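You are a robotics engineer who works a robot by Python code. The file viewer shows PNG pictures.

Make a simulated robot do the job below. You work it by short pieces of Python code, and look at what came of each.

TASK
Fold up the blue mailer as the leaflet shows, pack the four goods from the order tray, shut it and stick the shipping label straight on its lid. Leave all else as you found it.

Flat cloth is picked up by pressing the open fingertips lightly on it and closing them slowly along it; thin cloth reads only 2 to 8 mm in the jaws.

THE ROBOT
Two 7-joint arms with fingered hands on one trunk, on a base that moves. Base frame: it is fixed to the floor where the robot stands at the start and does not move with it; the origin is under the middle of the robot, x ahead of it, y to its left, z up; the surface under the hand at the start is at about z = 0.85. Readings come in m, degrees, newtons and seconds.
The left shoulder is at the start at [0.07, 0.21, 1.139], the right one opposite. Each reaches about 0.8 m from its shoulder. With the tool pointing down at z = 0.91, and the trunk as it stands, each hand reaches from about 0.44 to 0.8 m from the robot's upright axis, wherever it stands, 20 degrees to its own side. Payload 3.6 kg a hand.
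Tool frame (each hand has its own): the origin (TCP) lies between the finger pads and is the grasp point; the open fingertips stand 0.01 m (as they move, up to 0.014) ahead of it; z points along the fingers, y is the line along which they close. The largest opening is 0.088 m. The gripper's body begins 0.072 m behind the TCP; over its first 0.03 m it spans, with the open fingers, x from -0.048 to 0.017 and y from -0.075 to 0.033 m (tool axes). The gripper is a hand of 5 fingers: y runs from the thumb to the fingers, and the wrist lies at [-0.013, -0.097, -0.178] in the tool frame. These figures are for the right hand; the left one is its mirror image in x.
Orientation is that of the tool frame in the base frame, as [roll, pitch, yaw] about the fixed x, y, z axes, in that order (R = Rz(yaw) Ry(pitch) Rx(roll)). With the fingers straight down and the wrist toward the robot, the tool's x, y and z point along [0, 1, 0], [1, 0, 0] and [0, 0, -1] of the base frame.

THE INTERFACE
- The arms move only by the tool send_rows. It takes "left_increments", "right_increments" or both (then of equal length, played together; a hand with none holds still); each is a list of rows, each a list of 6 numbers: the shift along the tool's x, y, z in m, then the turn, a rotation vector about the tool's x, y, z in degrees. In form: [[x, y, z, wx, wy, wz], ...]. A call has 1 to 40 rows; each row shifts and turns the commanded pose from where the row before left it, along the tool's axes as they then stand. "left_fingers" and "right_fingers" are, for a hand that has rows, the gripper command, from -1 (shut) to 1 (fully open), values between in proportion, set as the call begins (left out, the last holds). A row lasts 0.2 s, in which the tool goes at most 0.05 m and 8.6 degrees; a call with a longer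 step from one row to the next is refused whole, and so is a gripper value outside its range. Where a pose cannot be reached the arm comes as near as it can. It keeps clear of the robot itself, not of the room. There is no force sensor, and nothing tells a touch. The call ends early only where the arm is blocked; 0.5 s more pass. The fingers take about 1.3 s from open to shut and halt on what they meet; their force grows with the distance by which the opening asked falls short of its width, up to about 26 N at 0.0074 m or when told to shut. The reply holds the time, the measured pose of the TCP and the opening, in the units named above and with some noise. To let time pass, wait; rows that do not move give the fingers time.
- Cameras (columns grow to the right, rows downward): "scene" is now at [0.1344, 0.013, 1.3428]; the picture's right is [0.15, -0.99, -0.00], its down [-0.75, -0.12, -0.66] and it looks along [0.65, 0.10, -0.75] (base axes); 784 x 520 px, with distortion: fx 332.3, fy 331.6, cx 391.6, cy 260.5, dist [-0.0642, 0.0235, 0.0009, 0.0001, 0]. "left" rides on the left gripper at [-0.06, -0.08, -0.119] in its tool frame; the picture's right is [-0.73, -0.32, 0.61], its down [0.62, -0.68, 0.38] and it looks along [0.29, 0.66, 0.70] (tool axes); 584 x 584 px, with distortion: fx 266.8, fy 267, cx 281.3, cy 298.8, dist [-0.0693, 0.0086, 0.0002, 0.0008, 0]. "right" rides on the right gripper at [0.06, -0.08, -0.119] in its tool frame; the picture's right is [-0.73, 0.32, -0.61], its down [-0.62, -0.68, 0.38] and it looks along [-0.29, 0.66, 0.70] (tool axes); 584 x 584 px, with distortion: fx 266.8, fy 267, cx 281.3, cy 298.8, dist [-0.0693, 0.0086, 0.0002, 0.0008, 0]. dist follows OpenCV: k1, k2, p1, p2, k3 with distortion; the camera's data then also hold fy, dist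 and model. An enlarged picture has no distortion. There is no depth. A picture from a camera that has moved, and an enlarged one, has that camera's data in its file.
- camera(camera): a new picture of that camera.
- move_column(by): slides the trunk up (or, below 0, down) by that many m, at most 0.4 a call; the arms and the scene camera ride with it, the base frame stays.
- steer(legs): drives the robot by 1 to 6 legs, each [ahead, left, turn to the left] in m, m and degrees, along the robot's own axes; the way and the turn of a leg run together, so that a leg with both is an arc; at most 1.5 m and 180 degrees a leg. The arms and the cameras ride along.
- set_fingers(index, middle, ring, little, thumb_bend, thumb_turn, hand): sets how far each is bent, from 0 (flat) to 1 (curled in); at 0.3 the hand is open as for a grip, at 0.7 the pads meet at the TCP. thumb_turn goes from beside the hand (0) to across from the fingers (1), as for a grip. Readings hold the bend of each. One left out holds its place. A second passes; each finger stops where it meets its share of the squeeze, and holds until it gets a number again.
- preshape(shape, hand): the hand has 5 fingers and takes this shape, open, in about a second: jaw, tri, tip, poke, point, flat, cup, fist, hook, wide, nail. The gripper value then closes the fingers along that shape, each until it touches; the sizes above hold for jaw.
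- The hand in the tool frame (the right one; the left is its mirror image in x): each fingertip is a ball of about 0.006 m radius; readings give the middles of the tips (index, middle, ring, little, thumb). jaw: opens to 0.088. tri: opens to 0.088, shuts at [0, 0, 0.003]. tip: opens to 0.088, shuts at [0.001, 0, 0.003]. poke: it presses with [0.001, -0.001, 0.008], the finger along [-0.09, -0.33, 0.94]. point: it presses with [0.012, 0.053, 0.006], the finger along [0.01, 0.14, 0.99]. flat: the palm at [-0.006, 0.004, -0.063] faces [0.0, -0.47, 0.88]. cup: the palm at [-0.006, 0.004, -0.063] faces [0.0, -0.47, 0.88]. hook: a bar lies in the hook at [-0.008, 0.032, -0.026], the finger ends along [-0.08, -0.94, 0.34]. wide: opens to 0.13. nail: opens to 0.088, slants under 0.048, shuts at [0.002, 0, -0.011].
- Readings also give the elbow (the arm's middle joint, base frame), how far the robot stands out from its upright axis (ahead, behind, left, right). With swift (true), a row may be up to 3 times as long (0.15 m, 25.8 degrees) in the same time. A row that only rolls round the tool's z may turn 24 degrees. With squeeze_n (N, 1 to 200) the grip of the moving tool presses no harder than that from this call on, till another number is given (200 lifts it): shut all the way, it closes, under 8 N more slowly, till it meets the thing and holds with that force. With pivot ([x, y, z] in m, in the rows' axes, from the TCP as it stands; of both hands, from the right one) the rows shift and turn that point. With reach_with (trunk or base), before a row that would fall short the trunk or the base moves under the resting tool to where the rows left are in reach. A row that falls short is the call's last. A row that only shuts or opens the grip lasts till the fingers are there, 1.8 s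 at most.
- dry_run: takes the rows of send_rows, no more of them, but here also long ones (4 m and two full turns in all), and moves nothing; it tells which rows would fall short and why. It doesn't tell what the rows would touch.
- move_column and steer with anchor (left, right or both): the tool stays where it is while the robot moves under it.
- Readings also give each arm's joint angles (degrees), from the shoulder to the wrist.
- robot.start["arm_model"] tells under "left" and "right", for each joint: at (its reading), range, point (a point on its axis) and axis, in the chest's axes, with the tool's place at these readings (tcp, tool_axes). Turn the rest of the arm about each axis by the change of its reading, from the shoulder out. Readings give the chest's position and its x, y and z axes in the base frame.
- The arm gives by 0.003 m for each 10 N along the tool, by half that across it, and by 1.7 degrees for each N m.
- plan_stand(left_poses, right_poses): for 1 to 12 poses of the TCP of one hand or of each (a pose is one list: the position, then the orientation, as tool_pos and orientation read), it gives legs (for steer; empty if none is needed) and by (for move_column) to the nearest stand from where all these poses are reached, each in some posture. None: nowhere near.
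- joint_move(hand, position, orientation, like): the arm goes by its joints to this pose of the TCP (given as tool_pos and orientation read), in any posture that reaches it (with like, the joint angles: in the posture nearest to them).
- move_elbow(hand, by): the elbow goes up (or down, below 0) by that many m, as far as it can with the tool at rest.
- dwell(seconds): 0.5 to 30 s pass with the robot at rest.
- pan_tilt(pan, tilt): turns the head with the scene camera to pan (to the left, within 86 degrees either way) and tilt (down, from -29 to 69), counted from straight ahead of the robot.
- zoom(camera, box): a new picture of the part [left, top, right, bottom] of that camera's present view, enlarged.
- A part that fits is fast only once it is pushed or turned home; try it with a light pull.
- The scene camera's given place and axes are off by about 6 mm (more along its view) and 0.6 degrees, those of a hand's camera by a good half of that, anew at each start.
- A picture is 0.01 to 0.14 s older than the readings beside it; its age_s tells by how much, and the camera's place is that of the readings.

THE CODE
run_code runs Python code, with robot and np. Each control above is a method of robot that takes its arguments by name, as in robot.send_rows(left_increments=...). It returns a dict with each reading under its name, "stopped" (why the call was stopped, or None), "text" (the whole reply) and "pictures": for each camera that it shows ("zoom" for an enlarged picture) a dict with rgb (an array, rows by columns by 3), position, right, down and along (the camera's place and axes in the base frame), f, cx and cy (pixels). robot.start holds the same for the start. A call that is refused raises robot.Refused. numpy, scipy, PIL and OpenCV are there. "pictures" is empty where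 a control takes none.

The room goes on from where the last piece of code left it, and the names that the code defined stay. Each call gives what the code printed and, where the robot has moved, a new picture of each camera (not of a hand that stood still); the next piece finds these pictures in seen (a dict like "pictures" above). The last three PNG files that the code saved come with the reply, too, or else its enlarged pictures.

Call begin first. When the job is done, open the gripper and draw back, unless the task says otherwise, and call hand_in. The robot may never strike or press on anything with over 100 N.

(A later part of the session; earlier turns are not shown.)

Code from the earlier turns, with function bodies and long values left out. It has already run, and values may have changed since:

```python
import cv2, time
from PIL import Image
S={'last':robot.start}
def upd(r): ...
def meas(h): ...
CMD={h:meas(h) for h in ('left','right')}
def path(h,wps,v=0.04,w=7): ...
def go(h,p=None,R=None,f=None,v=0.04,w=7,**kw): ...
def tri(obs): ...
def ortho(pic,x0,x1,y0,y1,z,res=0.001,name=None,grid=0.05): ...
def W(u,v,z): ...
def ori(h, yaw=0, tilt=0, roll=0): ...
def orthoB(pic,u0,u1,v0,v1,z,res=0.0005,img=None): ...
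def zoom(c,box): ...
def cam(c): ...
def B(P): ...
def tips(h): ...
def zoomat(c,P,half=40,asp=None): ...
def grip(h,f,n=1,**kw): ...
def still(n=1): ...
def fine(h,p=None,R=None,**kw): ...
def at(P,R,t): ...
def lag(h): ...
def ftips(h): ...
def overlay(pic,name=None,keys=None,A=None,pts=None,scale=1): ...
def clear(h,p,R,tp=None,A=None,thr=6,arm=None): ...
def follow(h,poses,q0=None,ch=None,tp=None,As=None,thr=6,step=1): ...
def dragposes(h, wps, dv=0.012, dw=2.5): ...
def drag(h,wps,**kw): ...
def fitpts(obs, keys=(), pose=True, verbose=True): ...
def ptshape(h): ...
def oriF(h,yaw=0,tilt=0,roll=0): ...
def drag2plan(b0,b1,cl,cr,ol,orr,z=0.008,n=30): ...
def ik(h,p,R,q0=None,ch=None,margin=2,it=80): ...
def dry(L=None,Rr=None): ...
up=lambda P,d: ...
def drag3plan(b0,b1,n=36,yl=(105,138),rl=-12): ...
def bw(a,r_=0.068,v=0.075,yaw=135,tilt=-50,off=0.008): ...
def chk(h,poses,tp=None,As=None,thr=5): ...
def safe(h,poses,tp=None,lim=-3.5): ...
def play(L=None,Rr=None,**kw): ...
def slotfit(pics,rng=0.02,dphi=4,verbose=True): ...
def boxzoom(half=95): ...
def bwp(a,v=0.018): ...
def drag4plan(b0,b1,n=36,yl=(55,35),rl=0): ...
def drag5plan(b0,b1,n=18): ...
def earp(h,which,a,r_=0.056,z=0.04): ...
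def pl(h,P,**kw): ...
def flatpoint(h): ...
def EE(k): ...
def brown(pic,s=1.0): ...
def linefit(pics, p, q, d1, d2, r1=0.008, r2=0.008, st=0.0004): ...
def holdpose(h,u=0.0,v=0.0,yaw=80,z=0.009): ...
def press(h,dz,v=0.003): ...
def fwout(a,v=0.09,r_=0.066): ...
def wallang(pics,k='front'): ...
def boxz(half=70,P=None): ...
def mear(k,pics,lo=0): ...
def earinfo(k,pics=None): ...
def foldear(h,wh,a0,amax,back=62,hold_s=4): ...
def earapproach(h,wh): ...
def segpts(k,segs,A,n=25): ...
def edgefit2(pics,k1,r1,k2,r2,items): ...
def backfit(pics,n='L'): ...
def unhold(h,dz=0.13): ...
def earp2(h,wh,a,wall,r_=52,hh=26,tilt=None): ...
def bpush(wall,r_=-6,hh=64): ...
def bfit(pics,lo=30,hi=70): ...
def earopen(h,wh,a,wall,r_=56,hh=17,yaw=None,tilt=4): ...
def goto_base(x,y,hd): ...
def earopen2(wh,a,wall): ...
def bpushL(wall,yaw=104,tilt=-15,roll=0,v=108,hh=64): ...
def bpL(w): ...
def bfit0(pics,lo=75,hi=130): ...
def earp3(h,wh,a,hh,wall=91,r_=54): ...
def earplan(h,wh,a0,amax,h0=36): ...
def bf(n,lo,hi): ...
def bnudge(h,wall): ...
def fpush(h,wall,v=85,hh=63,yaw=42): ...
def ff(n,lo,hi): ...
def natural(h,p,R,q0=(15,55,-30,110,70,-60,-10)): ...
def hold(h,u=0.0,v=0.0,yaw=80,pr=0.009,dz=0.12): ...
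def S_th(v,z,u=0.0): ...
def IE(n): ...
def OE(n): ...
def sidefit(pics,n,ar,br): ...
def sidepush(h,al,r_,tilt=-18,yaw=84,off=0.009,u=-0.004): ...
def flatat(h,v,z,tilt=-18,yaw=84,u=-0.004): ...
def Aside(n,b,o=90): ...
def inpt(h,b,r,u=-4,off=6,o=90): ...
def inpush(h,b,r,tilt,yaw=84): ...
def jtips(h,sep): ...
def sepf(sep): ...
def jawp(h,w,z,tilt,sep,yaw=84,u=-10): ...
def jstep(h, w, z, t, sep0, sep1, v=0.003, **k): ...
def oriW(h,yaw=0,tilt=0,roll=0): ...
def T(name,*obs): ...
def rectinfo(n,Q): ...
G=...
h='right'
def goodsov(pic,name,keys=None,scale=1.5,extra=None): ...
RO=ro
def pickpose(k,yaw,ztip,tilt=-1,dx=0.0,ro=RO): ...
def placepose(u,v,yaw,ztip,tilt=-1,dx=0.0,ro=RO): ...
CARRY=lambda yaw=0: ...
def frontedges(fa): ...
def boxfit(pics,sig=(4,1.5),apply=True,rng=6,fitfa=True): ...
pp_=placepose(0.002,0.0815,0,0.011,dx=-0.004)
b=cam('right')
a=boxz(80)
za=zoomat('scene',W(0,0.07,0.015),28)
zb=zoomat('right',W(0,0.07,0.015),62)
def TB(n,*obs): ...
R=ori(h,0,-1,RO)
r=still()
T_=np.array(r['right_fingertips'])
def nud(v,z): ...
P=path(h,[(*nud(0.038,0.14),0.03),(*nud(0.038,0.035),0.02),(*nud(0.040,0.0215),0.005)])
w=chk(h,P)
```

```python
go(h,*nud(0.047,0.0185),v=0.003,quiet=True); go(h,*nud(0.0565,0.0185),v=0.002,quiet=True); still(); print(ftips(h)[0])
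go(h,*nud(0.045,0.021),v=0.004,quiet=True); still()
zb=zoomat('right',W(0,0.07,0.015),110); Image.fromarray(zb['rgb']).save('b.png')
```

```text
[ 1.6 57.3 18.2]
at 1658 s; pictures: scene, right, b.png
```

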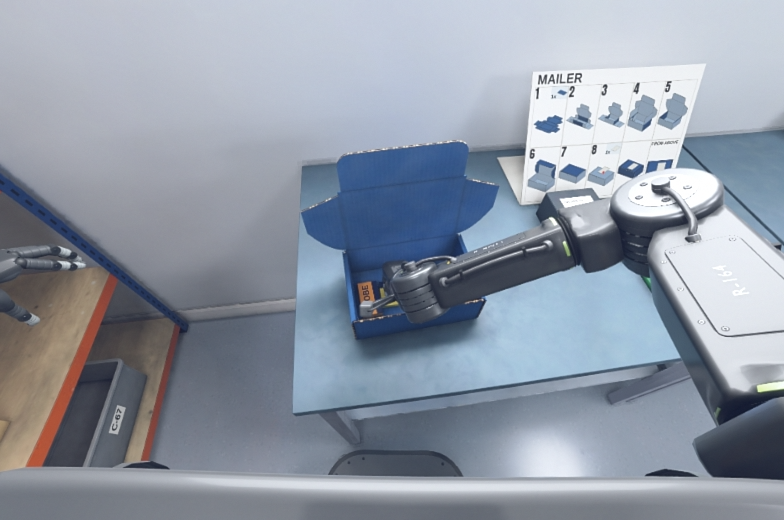

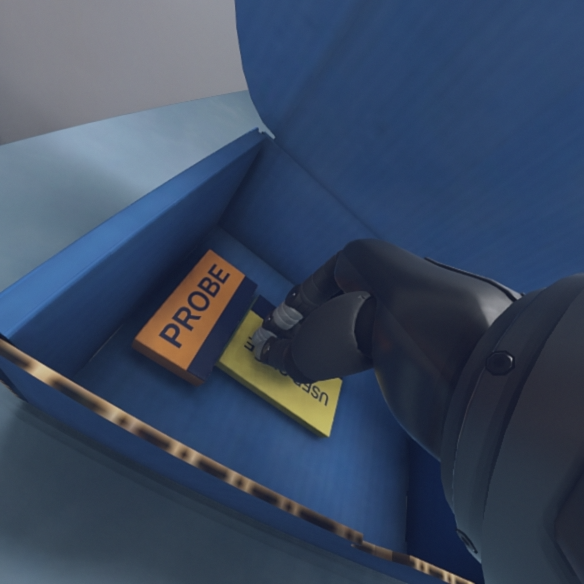

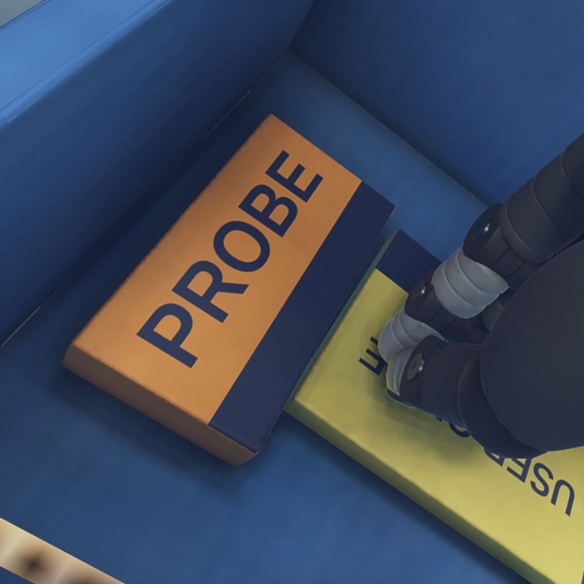

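```python
go(h,*up(CMD[h],0.03),v=0.01,quiet=True); go(h,*up(CMD[h],0.10),v=0.025,quiet=True)
go(h,np.array([0.45,0.12,1.01]),ori(h,0,-1,RO),v=0.03,f=sepf(32),quiet=True)
goto_base(0.02,-0.17,0); upd(robot.pan_tilt(pan=-25,tilt=42))
R=oriW(h,-9.6,-1,RO); fl=np.array([0.6550,-0.4580,0.862]); pk=(at(fl,R,[0,0,0.004]),R)
P=path(h,[(*up(pk,0.13),0.03),(*up(pk,0.02),0.02)]); print(chk(h,P)); t=dry(Rr=P+[pk]); assert 'every row' in t
pl(h,P); fine(h)
print(np.round(tips(h)*1000,1),S['last']['right_joint angles'])
tp=tips(h).copy(); tp[:,2]=0.860
b=zoomat('right',G['brk']['c'],130); goodsov(b,'b.png',extra=tp,keys=['brk'])
```

```text
None [0.0192, -0.1686, -0.2] tips [-0.1096  0.1408  0.1987] [-0.0983 -0.4681  0.1575]
{}
every row is in reach
right fingertips at the last pose, as now bent (base frame): [[0.671, -0.454, 0.863], [0.668, -0.468, 0.862], [0.666, -0.482, 0.864], [0.666, -0.496, 0.873], [0.637, -0.454, 0.863]]
right pos [ 0.6539 -0.4571  0.8861] err mm [-1.   1.2  0.1] rot err [-0.2  0.2  0. ] open 0.0196 t 1669.8
right pos [ 0.6552 -0.458   0.8861] err mm [0.3 0.3 0.1] rot err [ 0.2  0.1 -0.2] open 0.0196 t 1671.7
[[ 671.4 -455.6  884.6]
 [ 669.  -469.3  881.6]
 [ 667.1 -483.5  883.6]
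 [ 666.4 -496.8  892.9]
 [ 638.6 -455.4  884. ]] [85.5, 41.9, -124.1, 73.8, 51.7, -27.8, 78.3]
at 1672 s; pictures: scene, right, left, b.png
```

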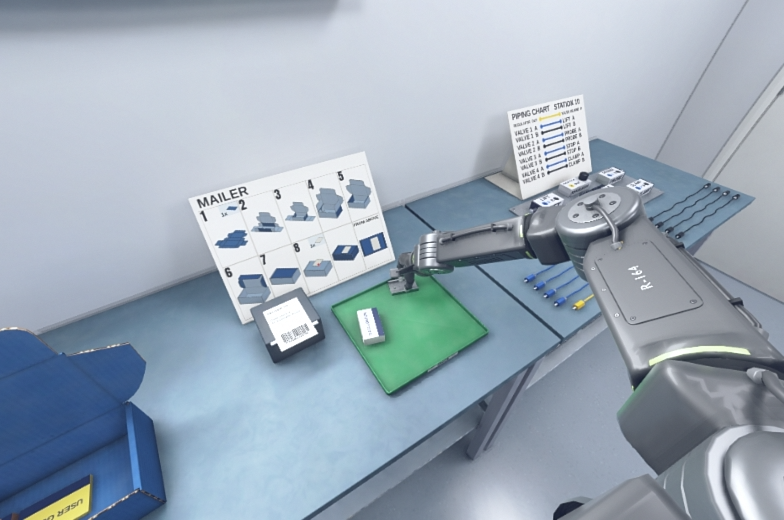

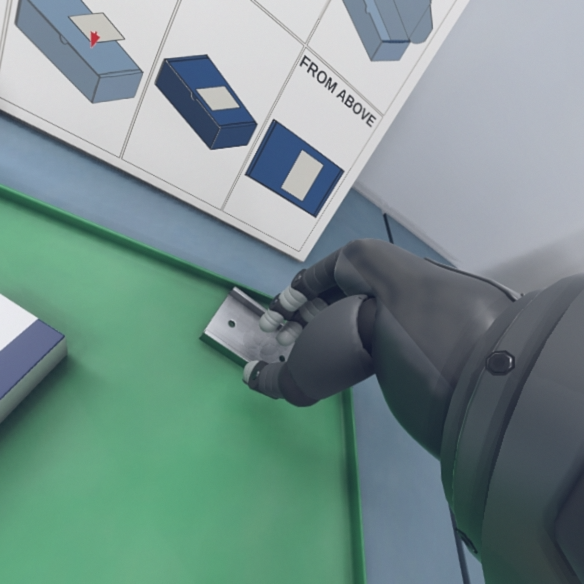

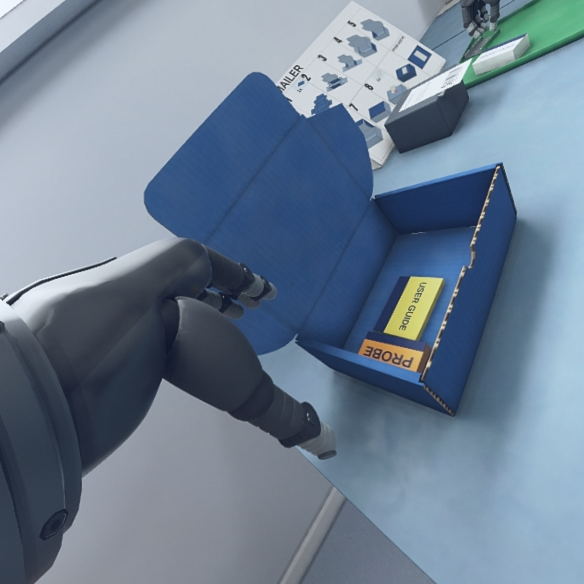

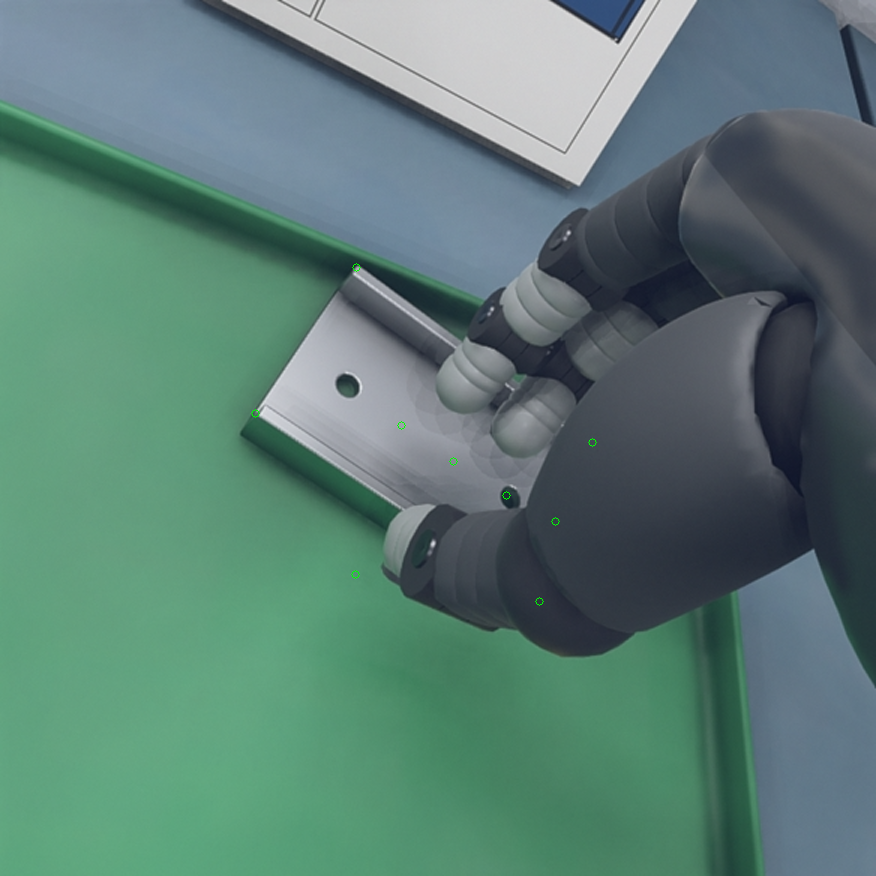

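```python
zl=zoom('right',[40,0,400,260]); Image.fromarray(zl['rgb']).save('c.png')
go(h,*up(pk,0.006),v=0.005,quiet=True); go(h,*up(pk,0.0005),v=0.002,quiet=True); still(); print(np.round(tips(h)[:,2]*1000,1),lag(h))
d=-CMD[h][1][:,1].copy(); d[2]=0; d/=np.linalg.norm(d)
go(h,CMD[h][0]+d*0.038,CMD[h][1],v=0.004,quiet=True); still(); print(np.round(tips(h)*1000,1),lag(h))
go(h,CMD[h][0]-d*0.004+[0,0,0.004],CMD[h][1],v=0.003,quiet=True); go(h,*up(CMD[h],0.04),v=0.01,quiet=True); grip(h,sepf(78),n=4); still()
b=cam('right'); a=zoomat('scene',G['brk']['c']+d*0.03,25)
ortho(b,0.58,0.74,-0.55,-0.38,0.8615,res=0.0002,name='b.png',grid=0.02); Image.fromarray(a['rgb']).save('a.png')
```

```text
[865.8 862.9 864.9 874.2 865.2] [ 0.595  -1.7213  0.8158]
[[ 634.3 -449.1  864. ]
 [ 631.7 -462.6  862.8]
 [ 629.7 -476.8  864.8]
 [ 628.9 -490.1  874. ]
 [ 601.2 -448.7  865. ]] [0.5254 0.6022 0.7158]
at 1682 s; pictures: scene, right, c.png, b.png, a.png
```

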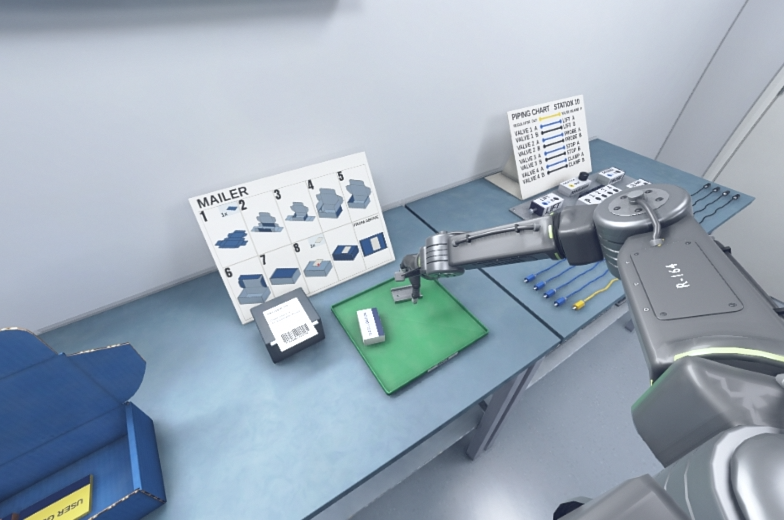

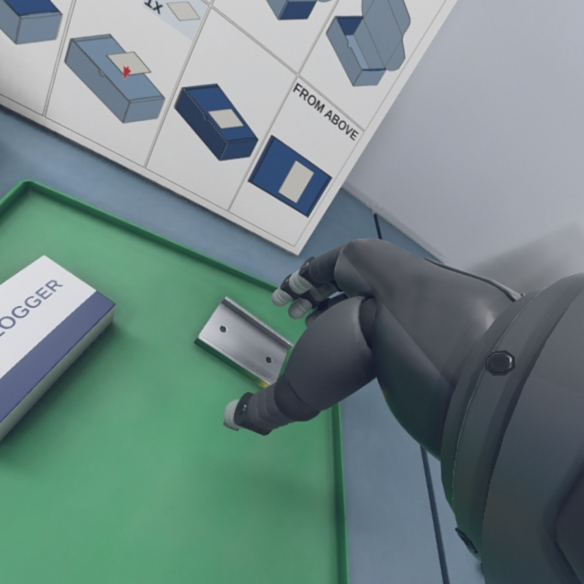

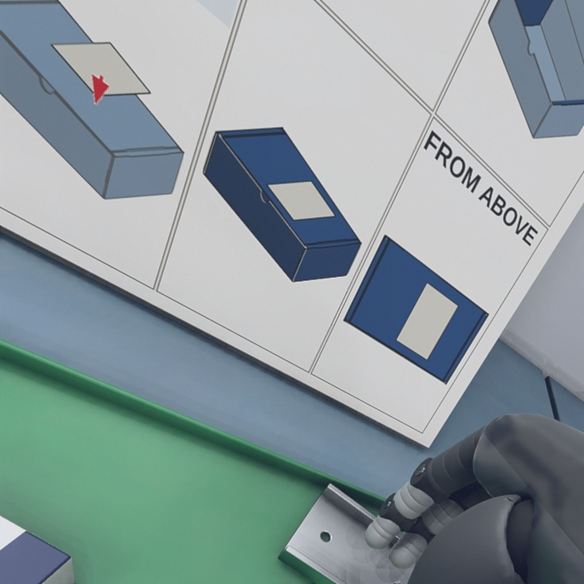

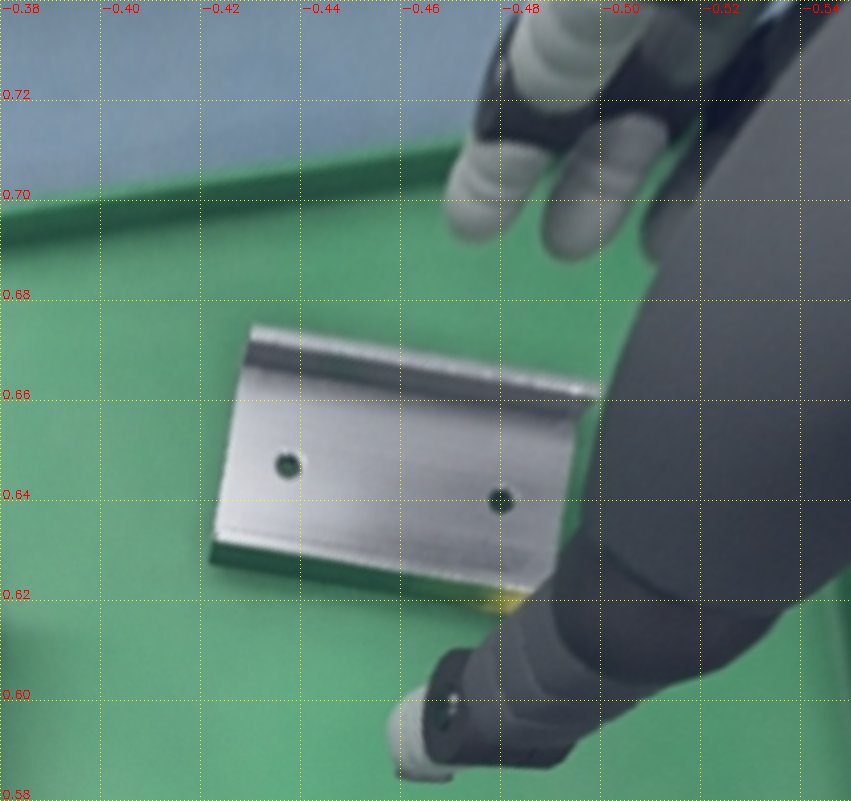

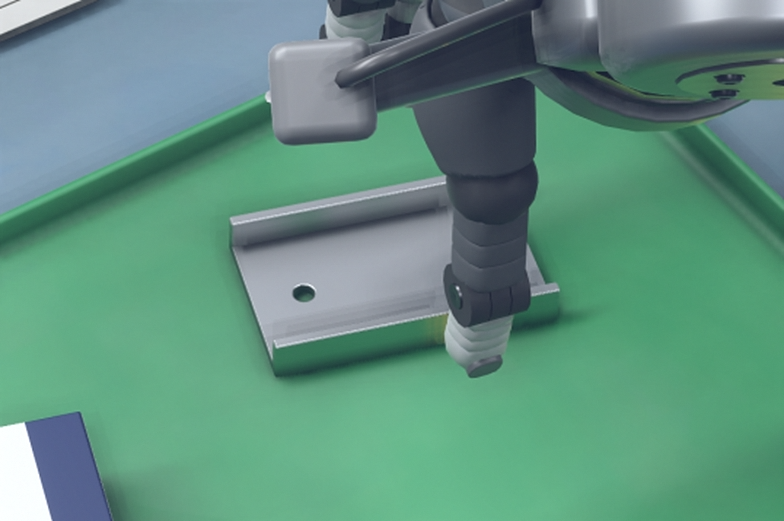

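```python
G['brk']['c']=np.array([0.6476,-0.4612,0.8615])
pk=pickpose('brk',-9.7,0.8600,dx=-0.001)
go(h,*up(pk,0.02),v=0.01,f=sepf(72),quiet=True); fine(h)
go(h,*up(pk,0.006),v=0.005,quiet=True); go(h,*up(pk,-0.0005),v=0.002,quiet=True); still(); print(np.round(tips(h)*1000,1),lag(h))
for s_ in (62,55): grip(h,sepf(s_),n=2,squeeze_n=14)
r=grip(h,sepf(38),n=3,squeeze_n=14); r=still(); print(r['right_opening'],np.round(tips(h)*1000,1),lag(h)); ZT=tips(h)[[0,1,4],2].mean(); ZC=meas(h)[0][2]
go(h,*up(CMD[h],0.025),v=0.004,quiet=True); r=still(); print(r['right_opening'],np.round(tips(h)[:,2]*1000,1),lag(h))
a=zoomat('scene',G['brk']['c'],30); Image.fromarray(a['rgb']).save('a.png')
```

```text
right pos [ 0.6469 -0.4606  0.8832] err mm [-0.7 -0.1 -0.9] rot err [0.2 0.1 0.1] open 0.0613 t 1685.1
[[ 684.7 -461.9  862.9]
 [ 680.6 -475.5  862.6]
 [ 679.5 -489.6  864.1]
 [ 675.9 -502.2  873.2]
 [ 611.9 -455.1  862.6]] [ 0.0478 -0.5713  2.1287]
0.0363 [[ 673.6 -459.7  864. ]
 [ 670.8 -473.8  862.1]
 [ 668.7 -487.   863.7]
 [ 662.7 -500.1  872.5]
 [ 623.1 -454.8  863.8]] [0.1876 0.1146 2.0287]
0.0358 [884.7 882.8 884.5 893.3 884.8] [-0.1481 -0.5314 -2.0713]
at 1695 s; pictures: scene, right, a.png
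```

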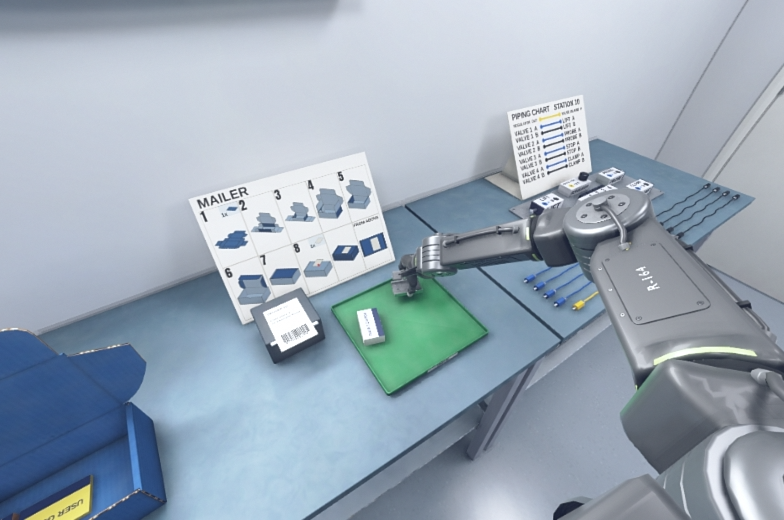

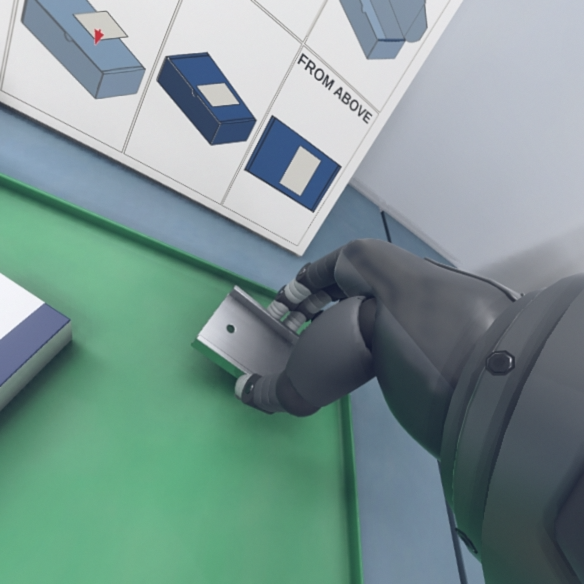

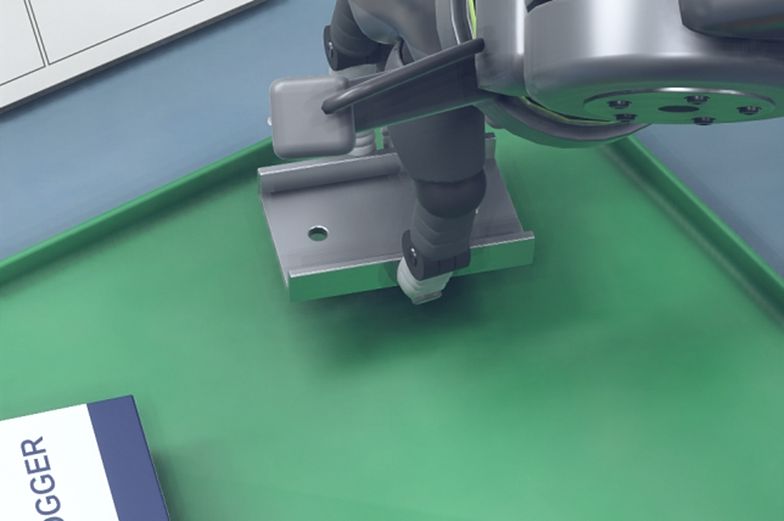

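```python
P=path(h,[(*up(CMD[h],0.03),0.008),(*up(CMD[h],0.10),0.015),(np.array([0.52,-0.36,1.00]),oriW(h,40,-1,RO),0.02),(np.array([0.45,-0.21,1.00]),ori(h,90,-1,RO),0.02)],w=4); w=chk(h,P); t=dry(Rr=P[::2]); assert 'every row' in t and not w
pl(h,P)
goto_base(0.0,0.10,0); upd(robot.pan_tilt(pan=10,tilt=55)); r=still(); print(r['right_opening'])
pp_=placepose(0.006,-0.066,90,ZC-0.854-0.004+0.003,dx=-0.001); print(pp_[0],ZC)
P=path(h,[(*up(pp_,0.14),0.02),(*up(pp_,0.022),0.012)]); w=chk(h,P+[pp_],thr=8); print(w); t=dry(Rr=P+[pp_]); assert 'every row' in t
pl(h,P); fine(h)
b=cam('right'); overlay(b,'b.png',scale=1.5); a=boxz(60); Image.fromarray(a['rgb']).save('a.png')
```

```text
every row is in reach
right fingertips at the last pose, as now bent (base frame): [[0.446, -0.195, 0.997], [0.46, -0.193, 0.996], [0.474, -0.191, 0.998], [0.489, -0.194, 1.006], [0.457, -0.244, 0.997]]
right pos [ 0.4499 -0.21    0.9984] err mm [-0.1  0.  -1.6] rot err [-0.3 -0.1 -0.2] open 0.0358 t 1702.8
None [0.0029, 0.1057, 0.1] tips [-0.1058  0.4145  0.1971] [-0.1302 -0.1034  0.1455]
0.0355
[0.4784 0.1513 0.8647] 0.8656
{'thumb-inR': (4.0, 16), 'wrist-lfR': (1.7, 16), 'thumb-brR': (6.8, 15), 'index-base': (2.5, 16), 'ring-base': (3.7, 16), 'thumb-base': (1.5, 16), 'middle-base': (2.1, 16), 'index-TABLE': (5.5, 16), 'ring-TABLE': (6.7, 16), 'thumb-TABLE': (4.5, 16), 'middle-TABLE': (5.1, 16)}
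every row is in reach
right fingertips at the last pose, as now bent (base frame): [[0.468, 0.175, 0.862], [0.482, 0.178, 0.862], [0.496, 0.18, 0.864], [0.511, 0.179, 0.872], [0.484, 0.126, 0.862]]
right pos [0.4793 0.1525 0.8855] err mm [ 0.9  1.2 -1.2] rot err [-0.1 -0.  -0.1] open 0.0356 t 1711.6
right pos [0.4789 0.1509 0.8875] err mm [ 0.5 -0.4  0.8] rot err [-0.1 -0.  -0.1] open 0.0356 t 1713.4
at 1713 s; pictures: scene, right, left, b.png, a.png
```

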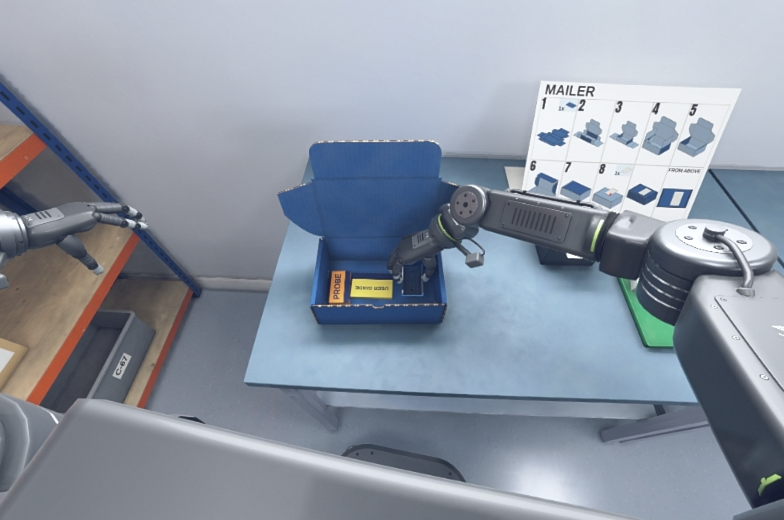

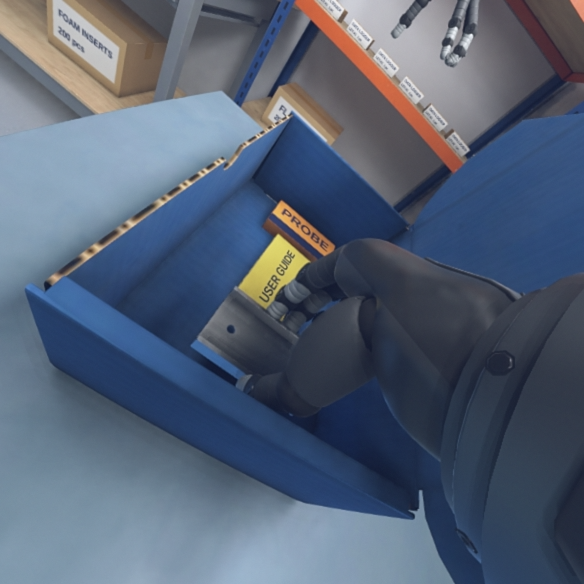

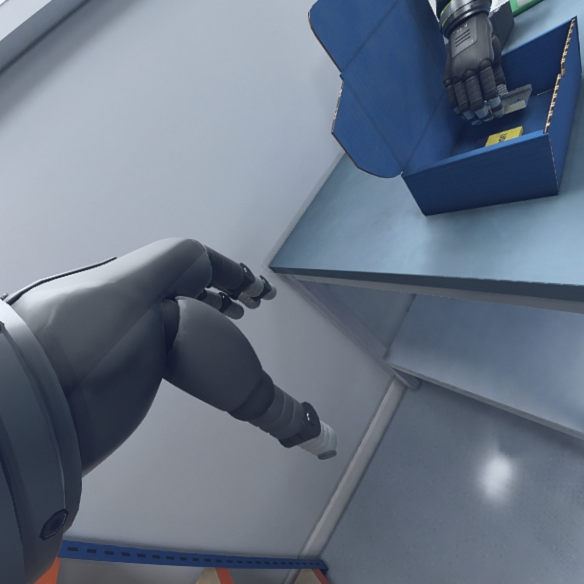

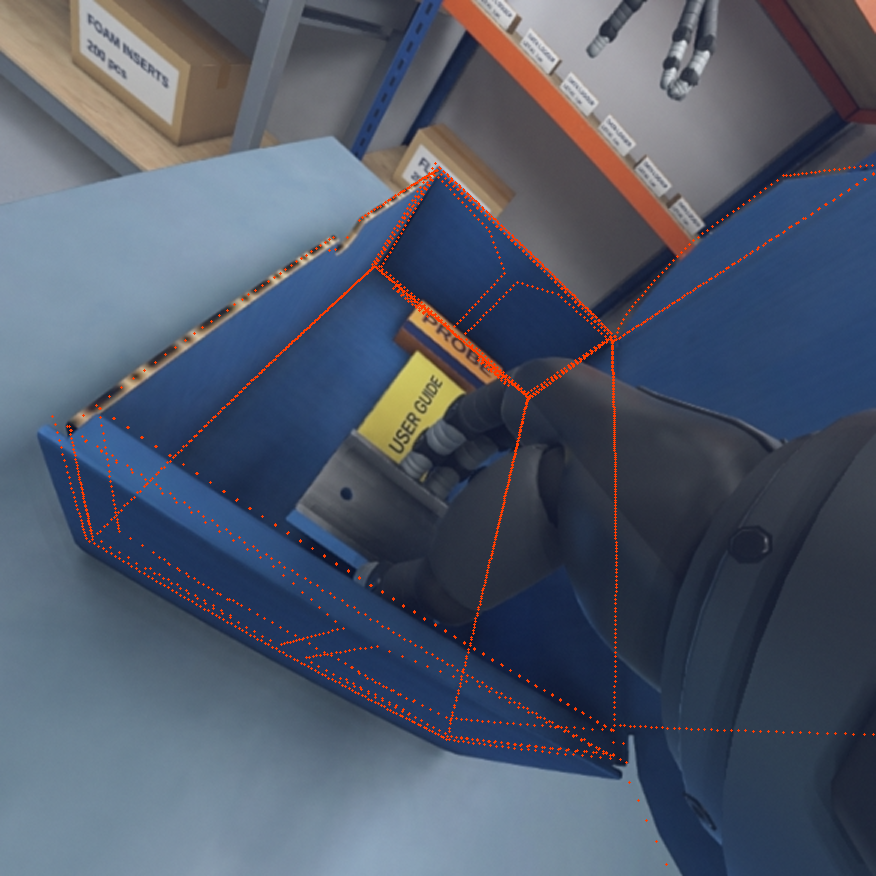

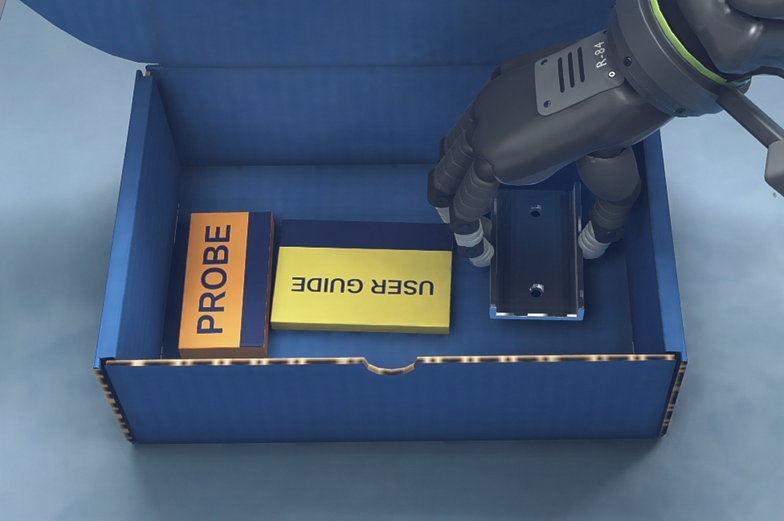

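```python
P=path(h,[(*up(pp_,0.006),0.005),(*up(pp_,-0.0015),0.002)]); pl(h,P,quiet=True); still(); print(ftips(h),lag(h))
grip(h,sepf(54),n=3); grip(h,sepf(58),n=2); still()
go(h,*up(CMD[h],0.025),v=0.006,quiet=True); go(h,*up(CMD[h],0.11),v=0.025,quiet=True)
go(h,np.array([0.46,0.02,1.00]),ori(h,75,-1,RO),v=0.03,f=sepf(76)); still()
a=boxz(70); Image.fromarray(a['rgb']).save('a.png')
goto_base(0.03,-0.10,0); upd(robot.pan_tilt(pan=-25,tilt=45))
pk=pickpose('log',80.7,0.8675,dx=-0.002)
P=path(h,[(*up(pk,0.13),0.03),(*up(pk,0.035),0.02)]); w=chk(h,P+[pk],thr=15); print(w); t=dry(Rr=P+[pk]); assert 'every row' in t and not any('PRN' in k for k in w)
pl(h,P); fine(h)
print(np.round(tips(h)*1000,1),S['last']['right_joint angles'])
tp=tips(h).copy(); tp[:,2]=0.8655
b=cam('right'); goodsov(b,'b.png',extra=tp,keys=['log'])
```

```text
[[  1.1 -40.   12.1]
 [ 15.7 -40.3  10.3]
 [ 29.6 -40.5  11.8]
 [ 42.9 -43.9  20.8]
 [  6.3 -91.7  10.4]] [0.9275 0.8967 0.7287]
right pos [0.4593 0.0208 0.999 ] err mm [-0.7  0.8 -1. ] rot err [ 0.3 -0.  -0.1] open 0.0654 t 1722.8
None [0.0255, -0.1036, 0.0] tips [-0.0969  0.205   0.1973] [-0.0893 -0.3421  0.1471]
{'index-TABLE': (12.7, 12), 'ring-TABLE': (14.2, 12), 'thumb-TABLE': (11.0, 12), 'middle-TABLE': (13.1, 12)}
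every row is in reach
right fingertips at the last pose, as now bent (base frame): [[0.586, -0.302, 0.868], [0.6, -0.304, 0.868], [0.614, -0.307, 0.87], [0.627, -0.308, 0.881], [0.579, -0.379, 0.867]]
right pos [ 0.5845 -0.3398  0.9062] err mm [ 0.2  0.5 -0.5] rot err [-0.1 -0.1 -0.1] open 0.0654 t 1730.2
right pos [ 0.5859 -0.3405  0.9064] err mm [ 1.6 -0.2 -0.3] rot err [ 0.3 -0.2 -0. ] open 0.0654 t 1732.0
[[ 587.3 -302.4  903.6]
 [ 600.8 -305.   904.1]
 [ 614.4 -306.7  905.2]
 [ 627.3 -307.8  916.1]
 [ 579.5 -378.5  902. ]] [73.2, 42.5, -97.3, 59.3, 131.0, -59.7, -80.9]
at 1732 s; pictures: scene, right, left, a.png, b.png
```

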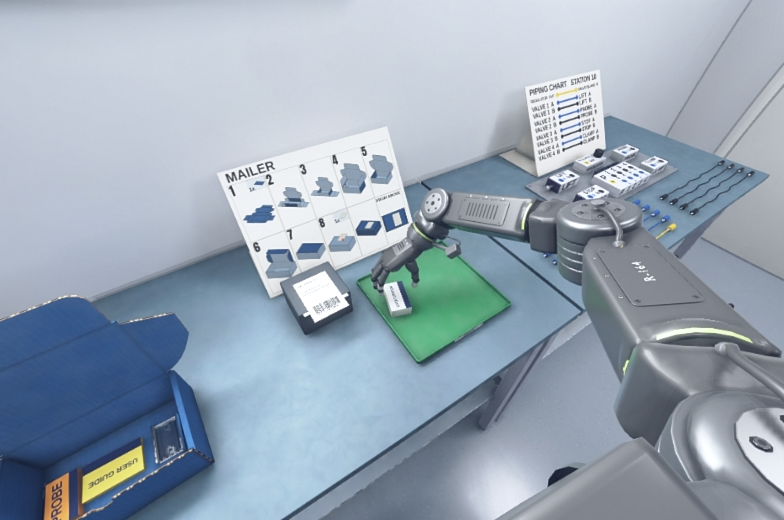

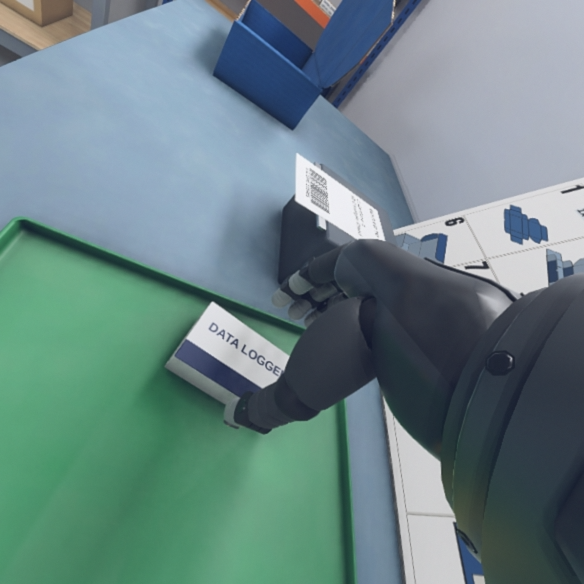

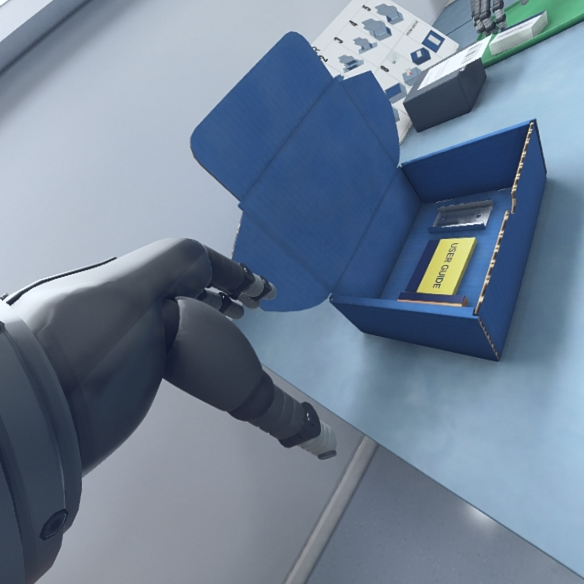

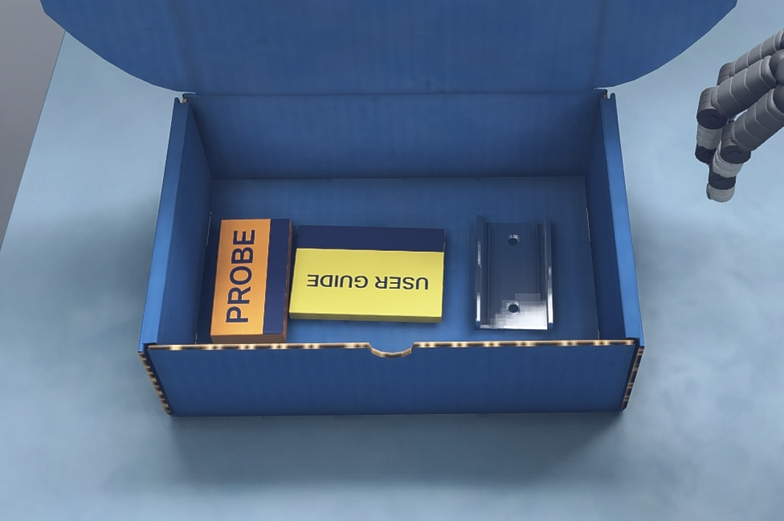

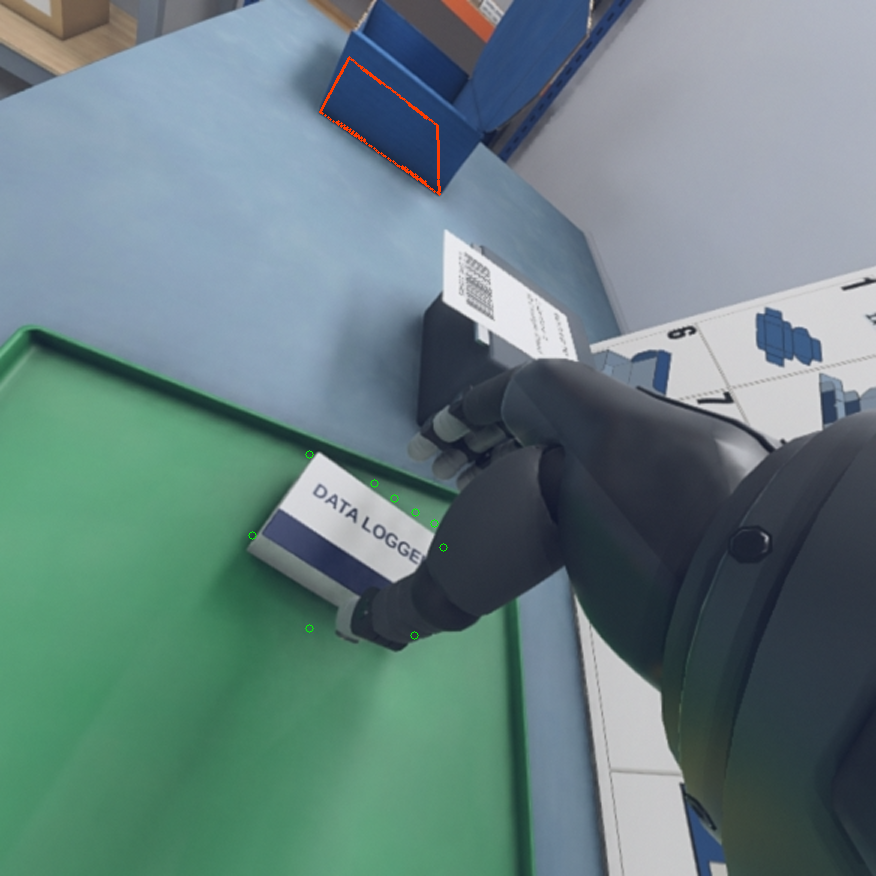

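```python
grip(h,sepf(70),n=2)
go(h,*up(pk,0.008),v=0.007,quiet=True); go(h,*up(pk,-0.0005),v=0.003,quiet=True); still(); print(np.round(tips(h)*1000,1),lag(h))
for s_ in (63,57): grip(h,sepf(s_),n=2,squeeze_n=12)
r=grip(h,sepf(42),n=3,squeeze_n=12); r=still(); print(r['right_opening'],np.round(tips(h)*1000,1),lag(h)); ZC=meas(h)[0][2]
go(h,*up(CMD[h],0.03),v=0.005,quiet=True); r=still(); print(r['right_opening'],np.round(tips(h)[:,2]*1000,1),lag(h))
a=zoomat('scene',G['log']['c'],35); Image.fromarray(a['rgb']).save('a.png')
```

```text
[[ 586.1 -304.5  870.2]
 [ 599.9 -307.4  868.2]
 [ 613.6 -308.6  869.3]
 [ 626.7 -310.2  881.1]
 [ 578.8 -374.3  867.6]] [ 1.2498 -0.3648  0.3415]
0.0399 [[ 584.5 -312.6  869.6]
 [ 599.2 -315.7  868.2]
 [ 613.  -318.5  869.8]
 [ 624.9 -320.5  879.3]
 [ 579.8 -366.6  867.8]] [ 1.2299 -0.4628  0.4415]
0.0397 [900.5 898.9 900.3 909.5 898.4] [ 2.5817 -0.8403  0.9415]
at 1742 s; pictures: scene, right, a.png
```

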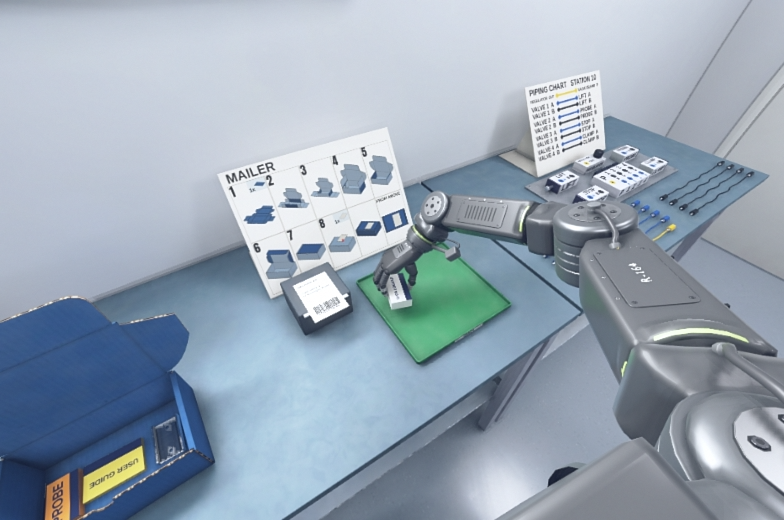

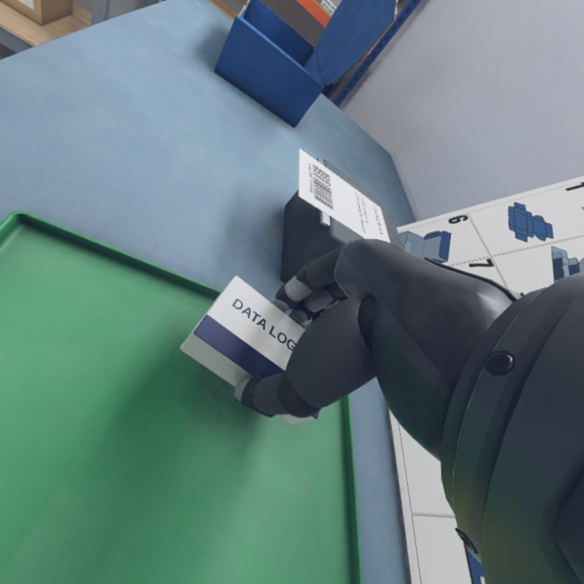

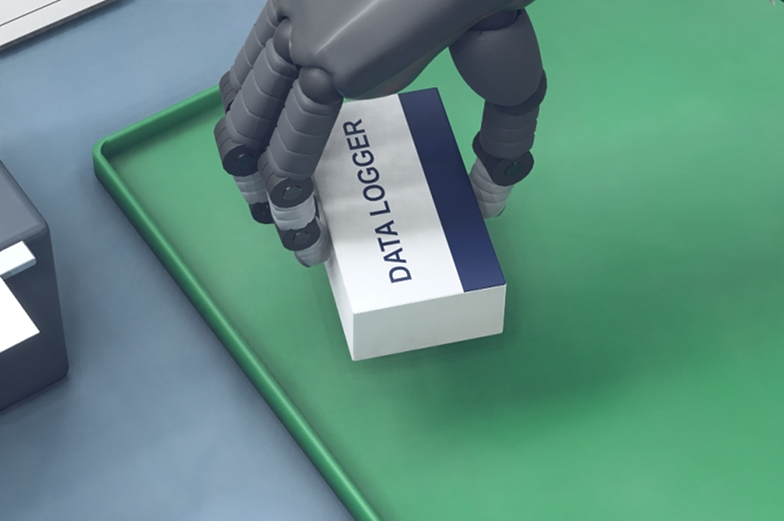

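```python
P=path(h,[(*up(CMD[h],0.03),0.01),(*up(CMD[h],0.10),0.02),(np.array([0.50,-0.30,1.00]),oriW(h,50,-1,RO),0.02),(np.array([0.47,-0.17,1.00]),ori(h,0,-1,RO),0.02)],w=4); w=chk(h,P,thr=20); t=dry(Rr=P[::2]); assert 'every row' in t and not w
pl(h,P)
goto_base(0.0,0.21,0); upd(robot.pan_tilt(pan=0,tilt=55)); r=still(); print(r['right_opening'])
pp_=placepose(0.005,0.013,0,ZC-0.854-0.004+0.011,dx=-0.002)
P=path(h,[(*up(pp_,0.13),0.02),(*up(pp_,0.018),0.012)]); w=chk(h,P+[pp_],thr=8); print(w); t=dry(Rr=P+[pp_]); assert 'every row' in t and not w
pl(h,P); fine(h)
b=cam('right'); Image.fromarray(cv2.resize(b['rgb'],None,fx=1.5,fy=1.5)).save('b.png')
```

```text
every row is in reach
right fingertips at the last pose, as now bent (base frame): [[0.496, -0.16, 0.999], [0.499, -0.175, 0.998], [0.501, -0.188, 0.999], [0.504, -0.202, 1.008], [0.445, -0.176, 0.997]]
right pos [ 0.4711 -0.1723  1.0003] err mm [ 1.1 -2.3  0.3] rot err [0.2 0.  0.4] open 0.0392 t 1747.2
None [0.0046, 0.2086, -0.1] tips [-0.0928  0.5147  0.1991] [-0.0738 -0.045   0.1485]
0.0387
{}
every row is in reach
right fingertips at the last pose, as now bent (base frame): [[0.485, 0.242, 0.874], [0.488, 0.228, 0.874], [0.491, 0.215, 0.876], [0.494, 0.201, 0.885], [0.434, 0.227, 0.874]]
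right pos [0.4604 0.2321 0.895 ] err mm [-1.4  1.8 -1.8] rot err [-0.   0.   0.1] open 0.0394 t 1755.0
right pos [0.4617 0.2298 0.8969] err mm [-0.1 -0.5  0.1] rot err [-0.   0.   0.1] open 0.0394 t 1757.0
at 1757 s; pictures: scene, right, left, b.png
```

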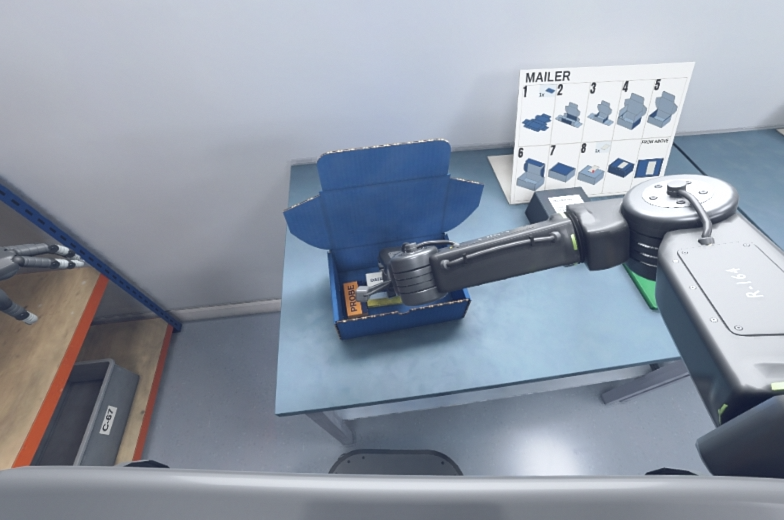

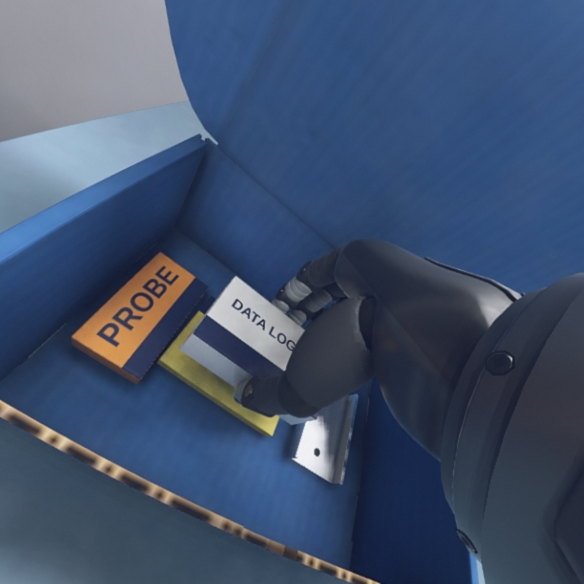

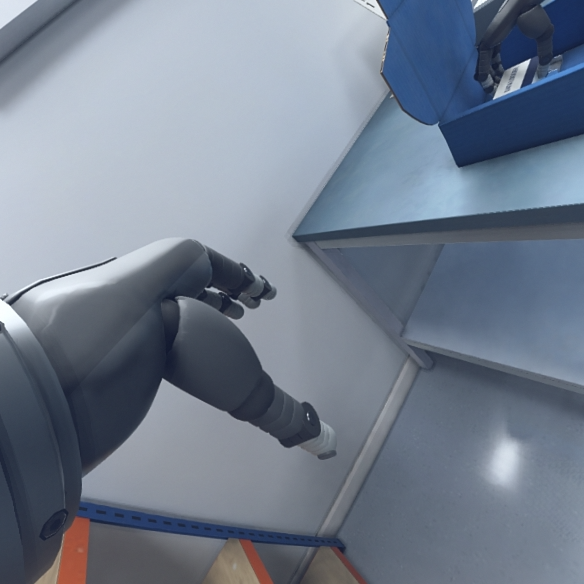

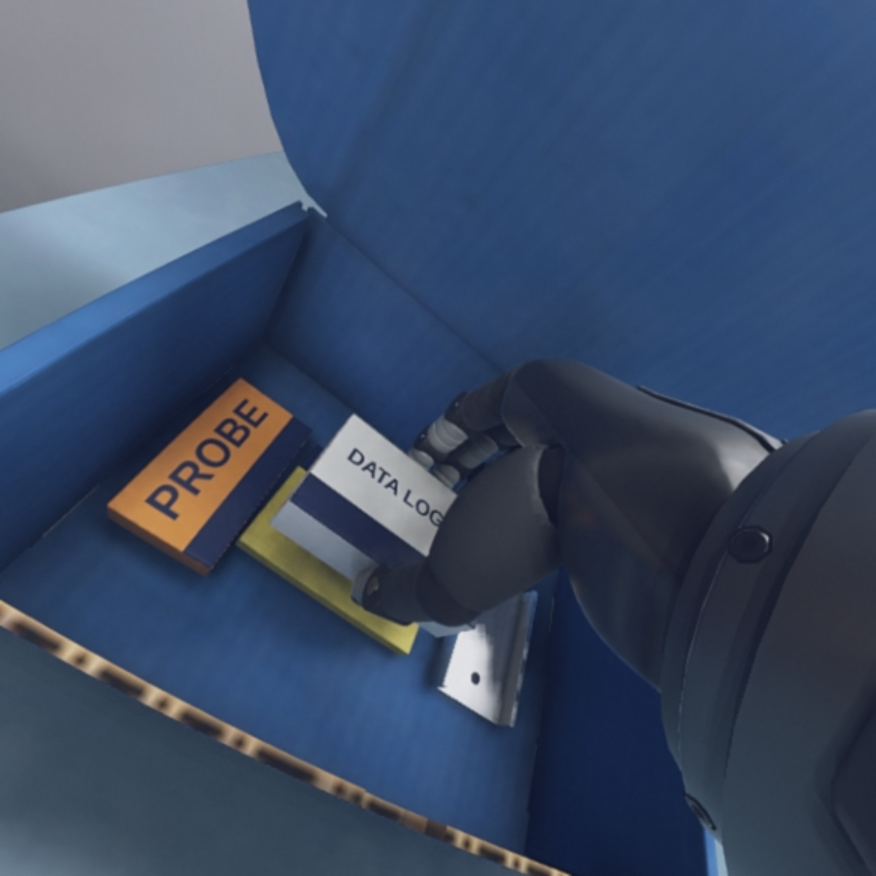

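```python
P=path(h,[(*up(pp_,0.005),0.005),(*up(pp_,-0.0015),0.002)]); pl(h,P,quiet=True); still(); print(ftips(h),lag(h))
grip(h,sepf(58),n=3); grip(h,sepf(68),n=2); still()
go(h,*up(CMD[h],0.03),v=0.008,quiet=True); go(h,*up(CMD[h],0.10),v=0.025,quiet=True)
go(h,W(-0.08,-0.22,0.17),ori(h,45,-5),v=0.03,f=1,squeeze_n=200); still()
a=boxz(95,W(0,0,0.1)); overlay(a,'a.png'); a2=boxz(55); Image.fromarray(a2['rgb']).save('b.png')
b=cam('right'); overlay(b,'c.png',scale=1.5)
```

```text
[[ 32.   20.5  25.5]
 [ 31.3   7.   23.9]
 [ 31.9  -7.3  26.5]
 [ 31.7 -21.7  34.5]
 [-21.1  15.3  24.3]] [0.7804 0.5136 0.6415]
right pos [ 0.4258 -0.0157  1.0216] err mm [0.3 0.8 1.6] rot err [ 0.  -0.1 -0.2] open 0.0817 t 1767.1
at 1769 s; pictures: scene, right, a.png, b.png, c.png
```

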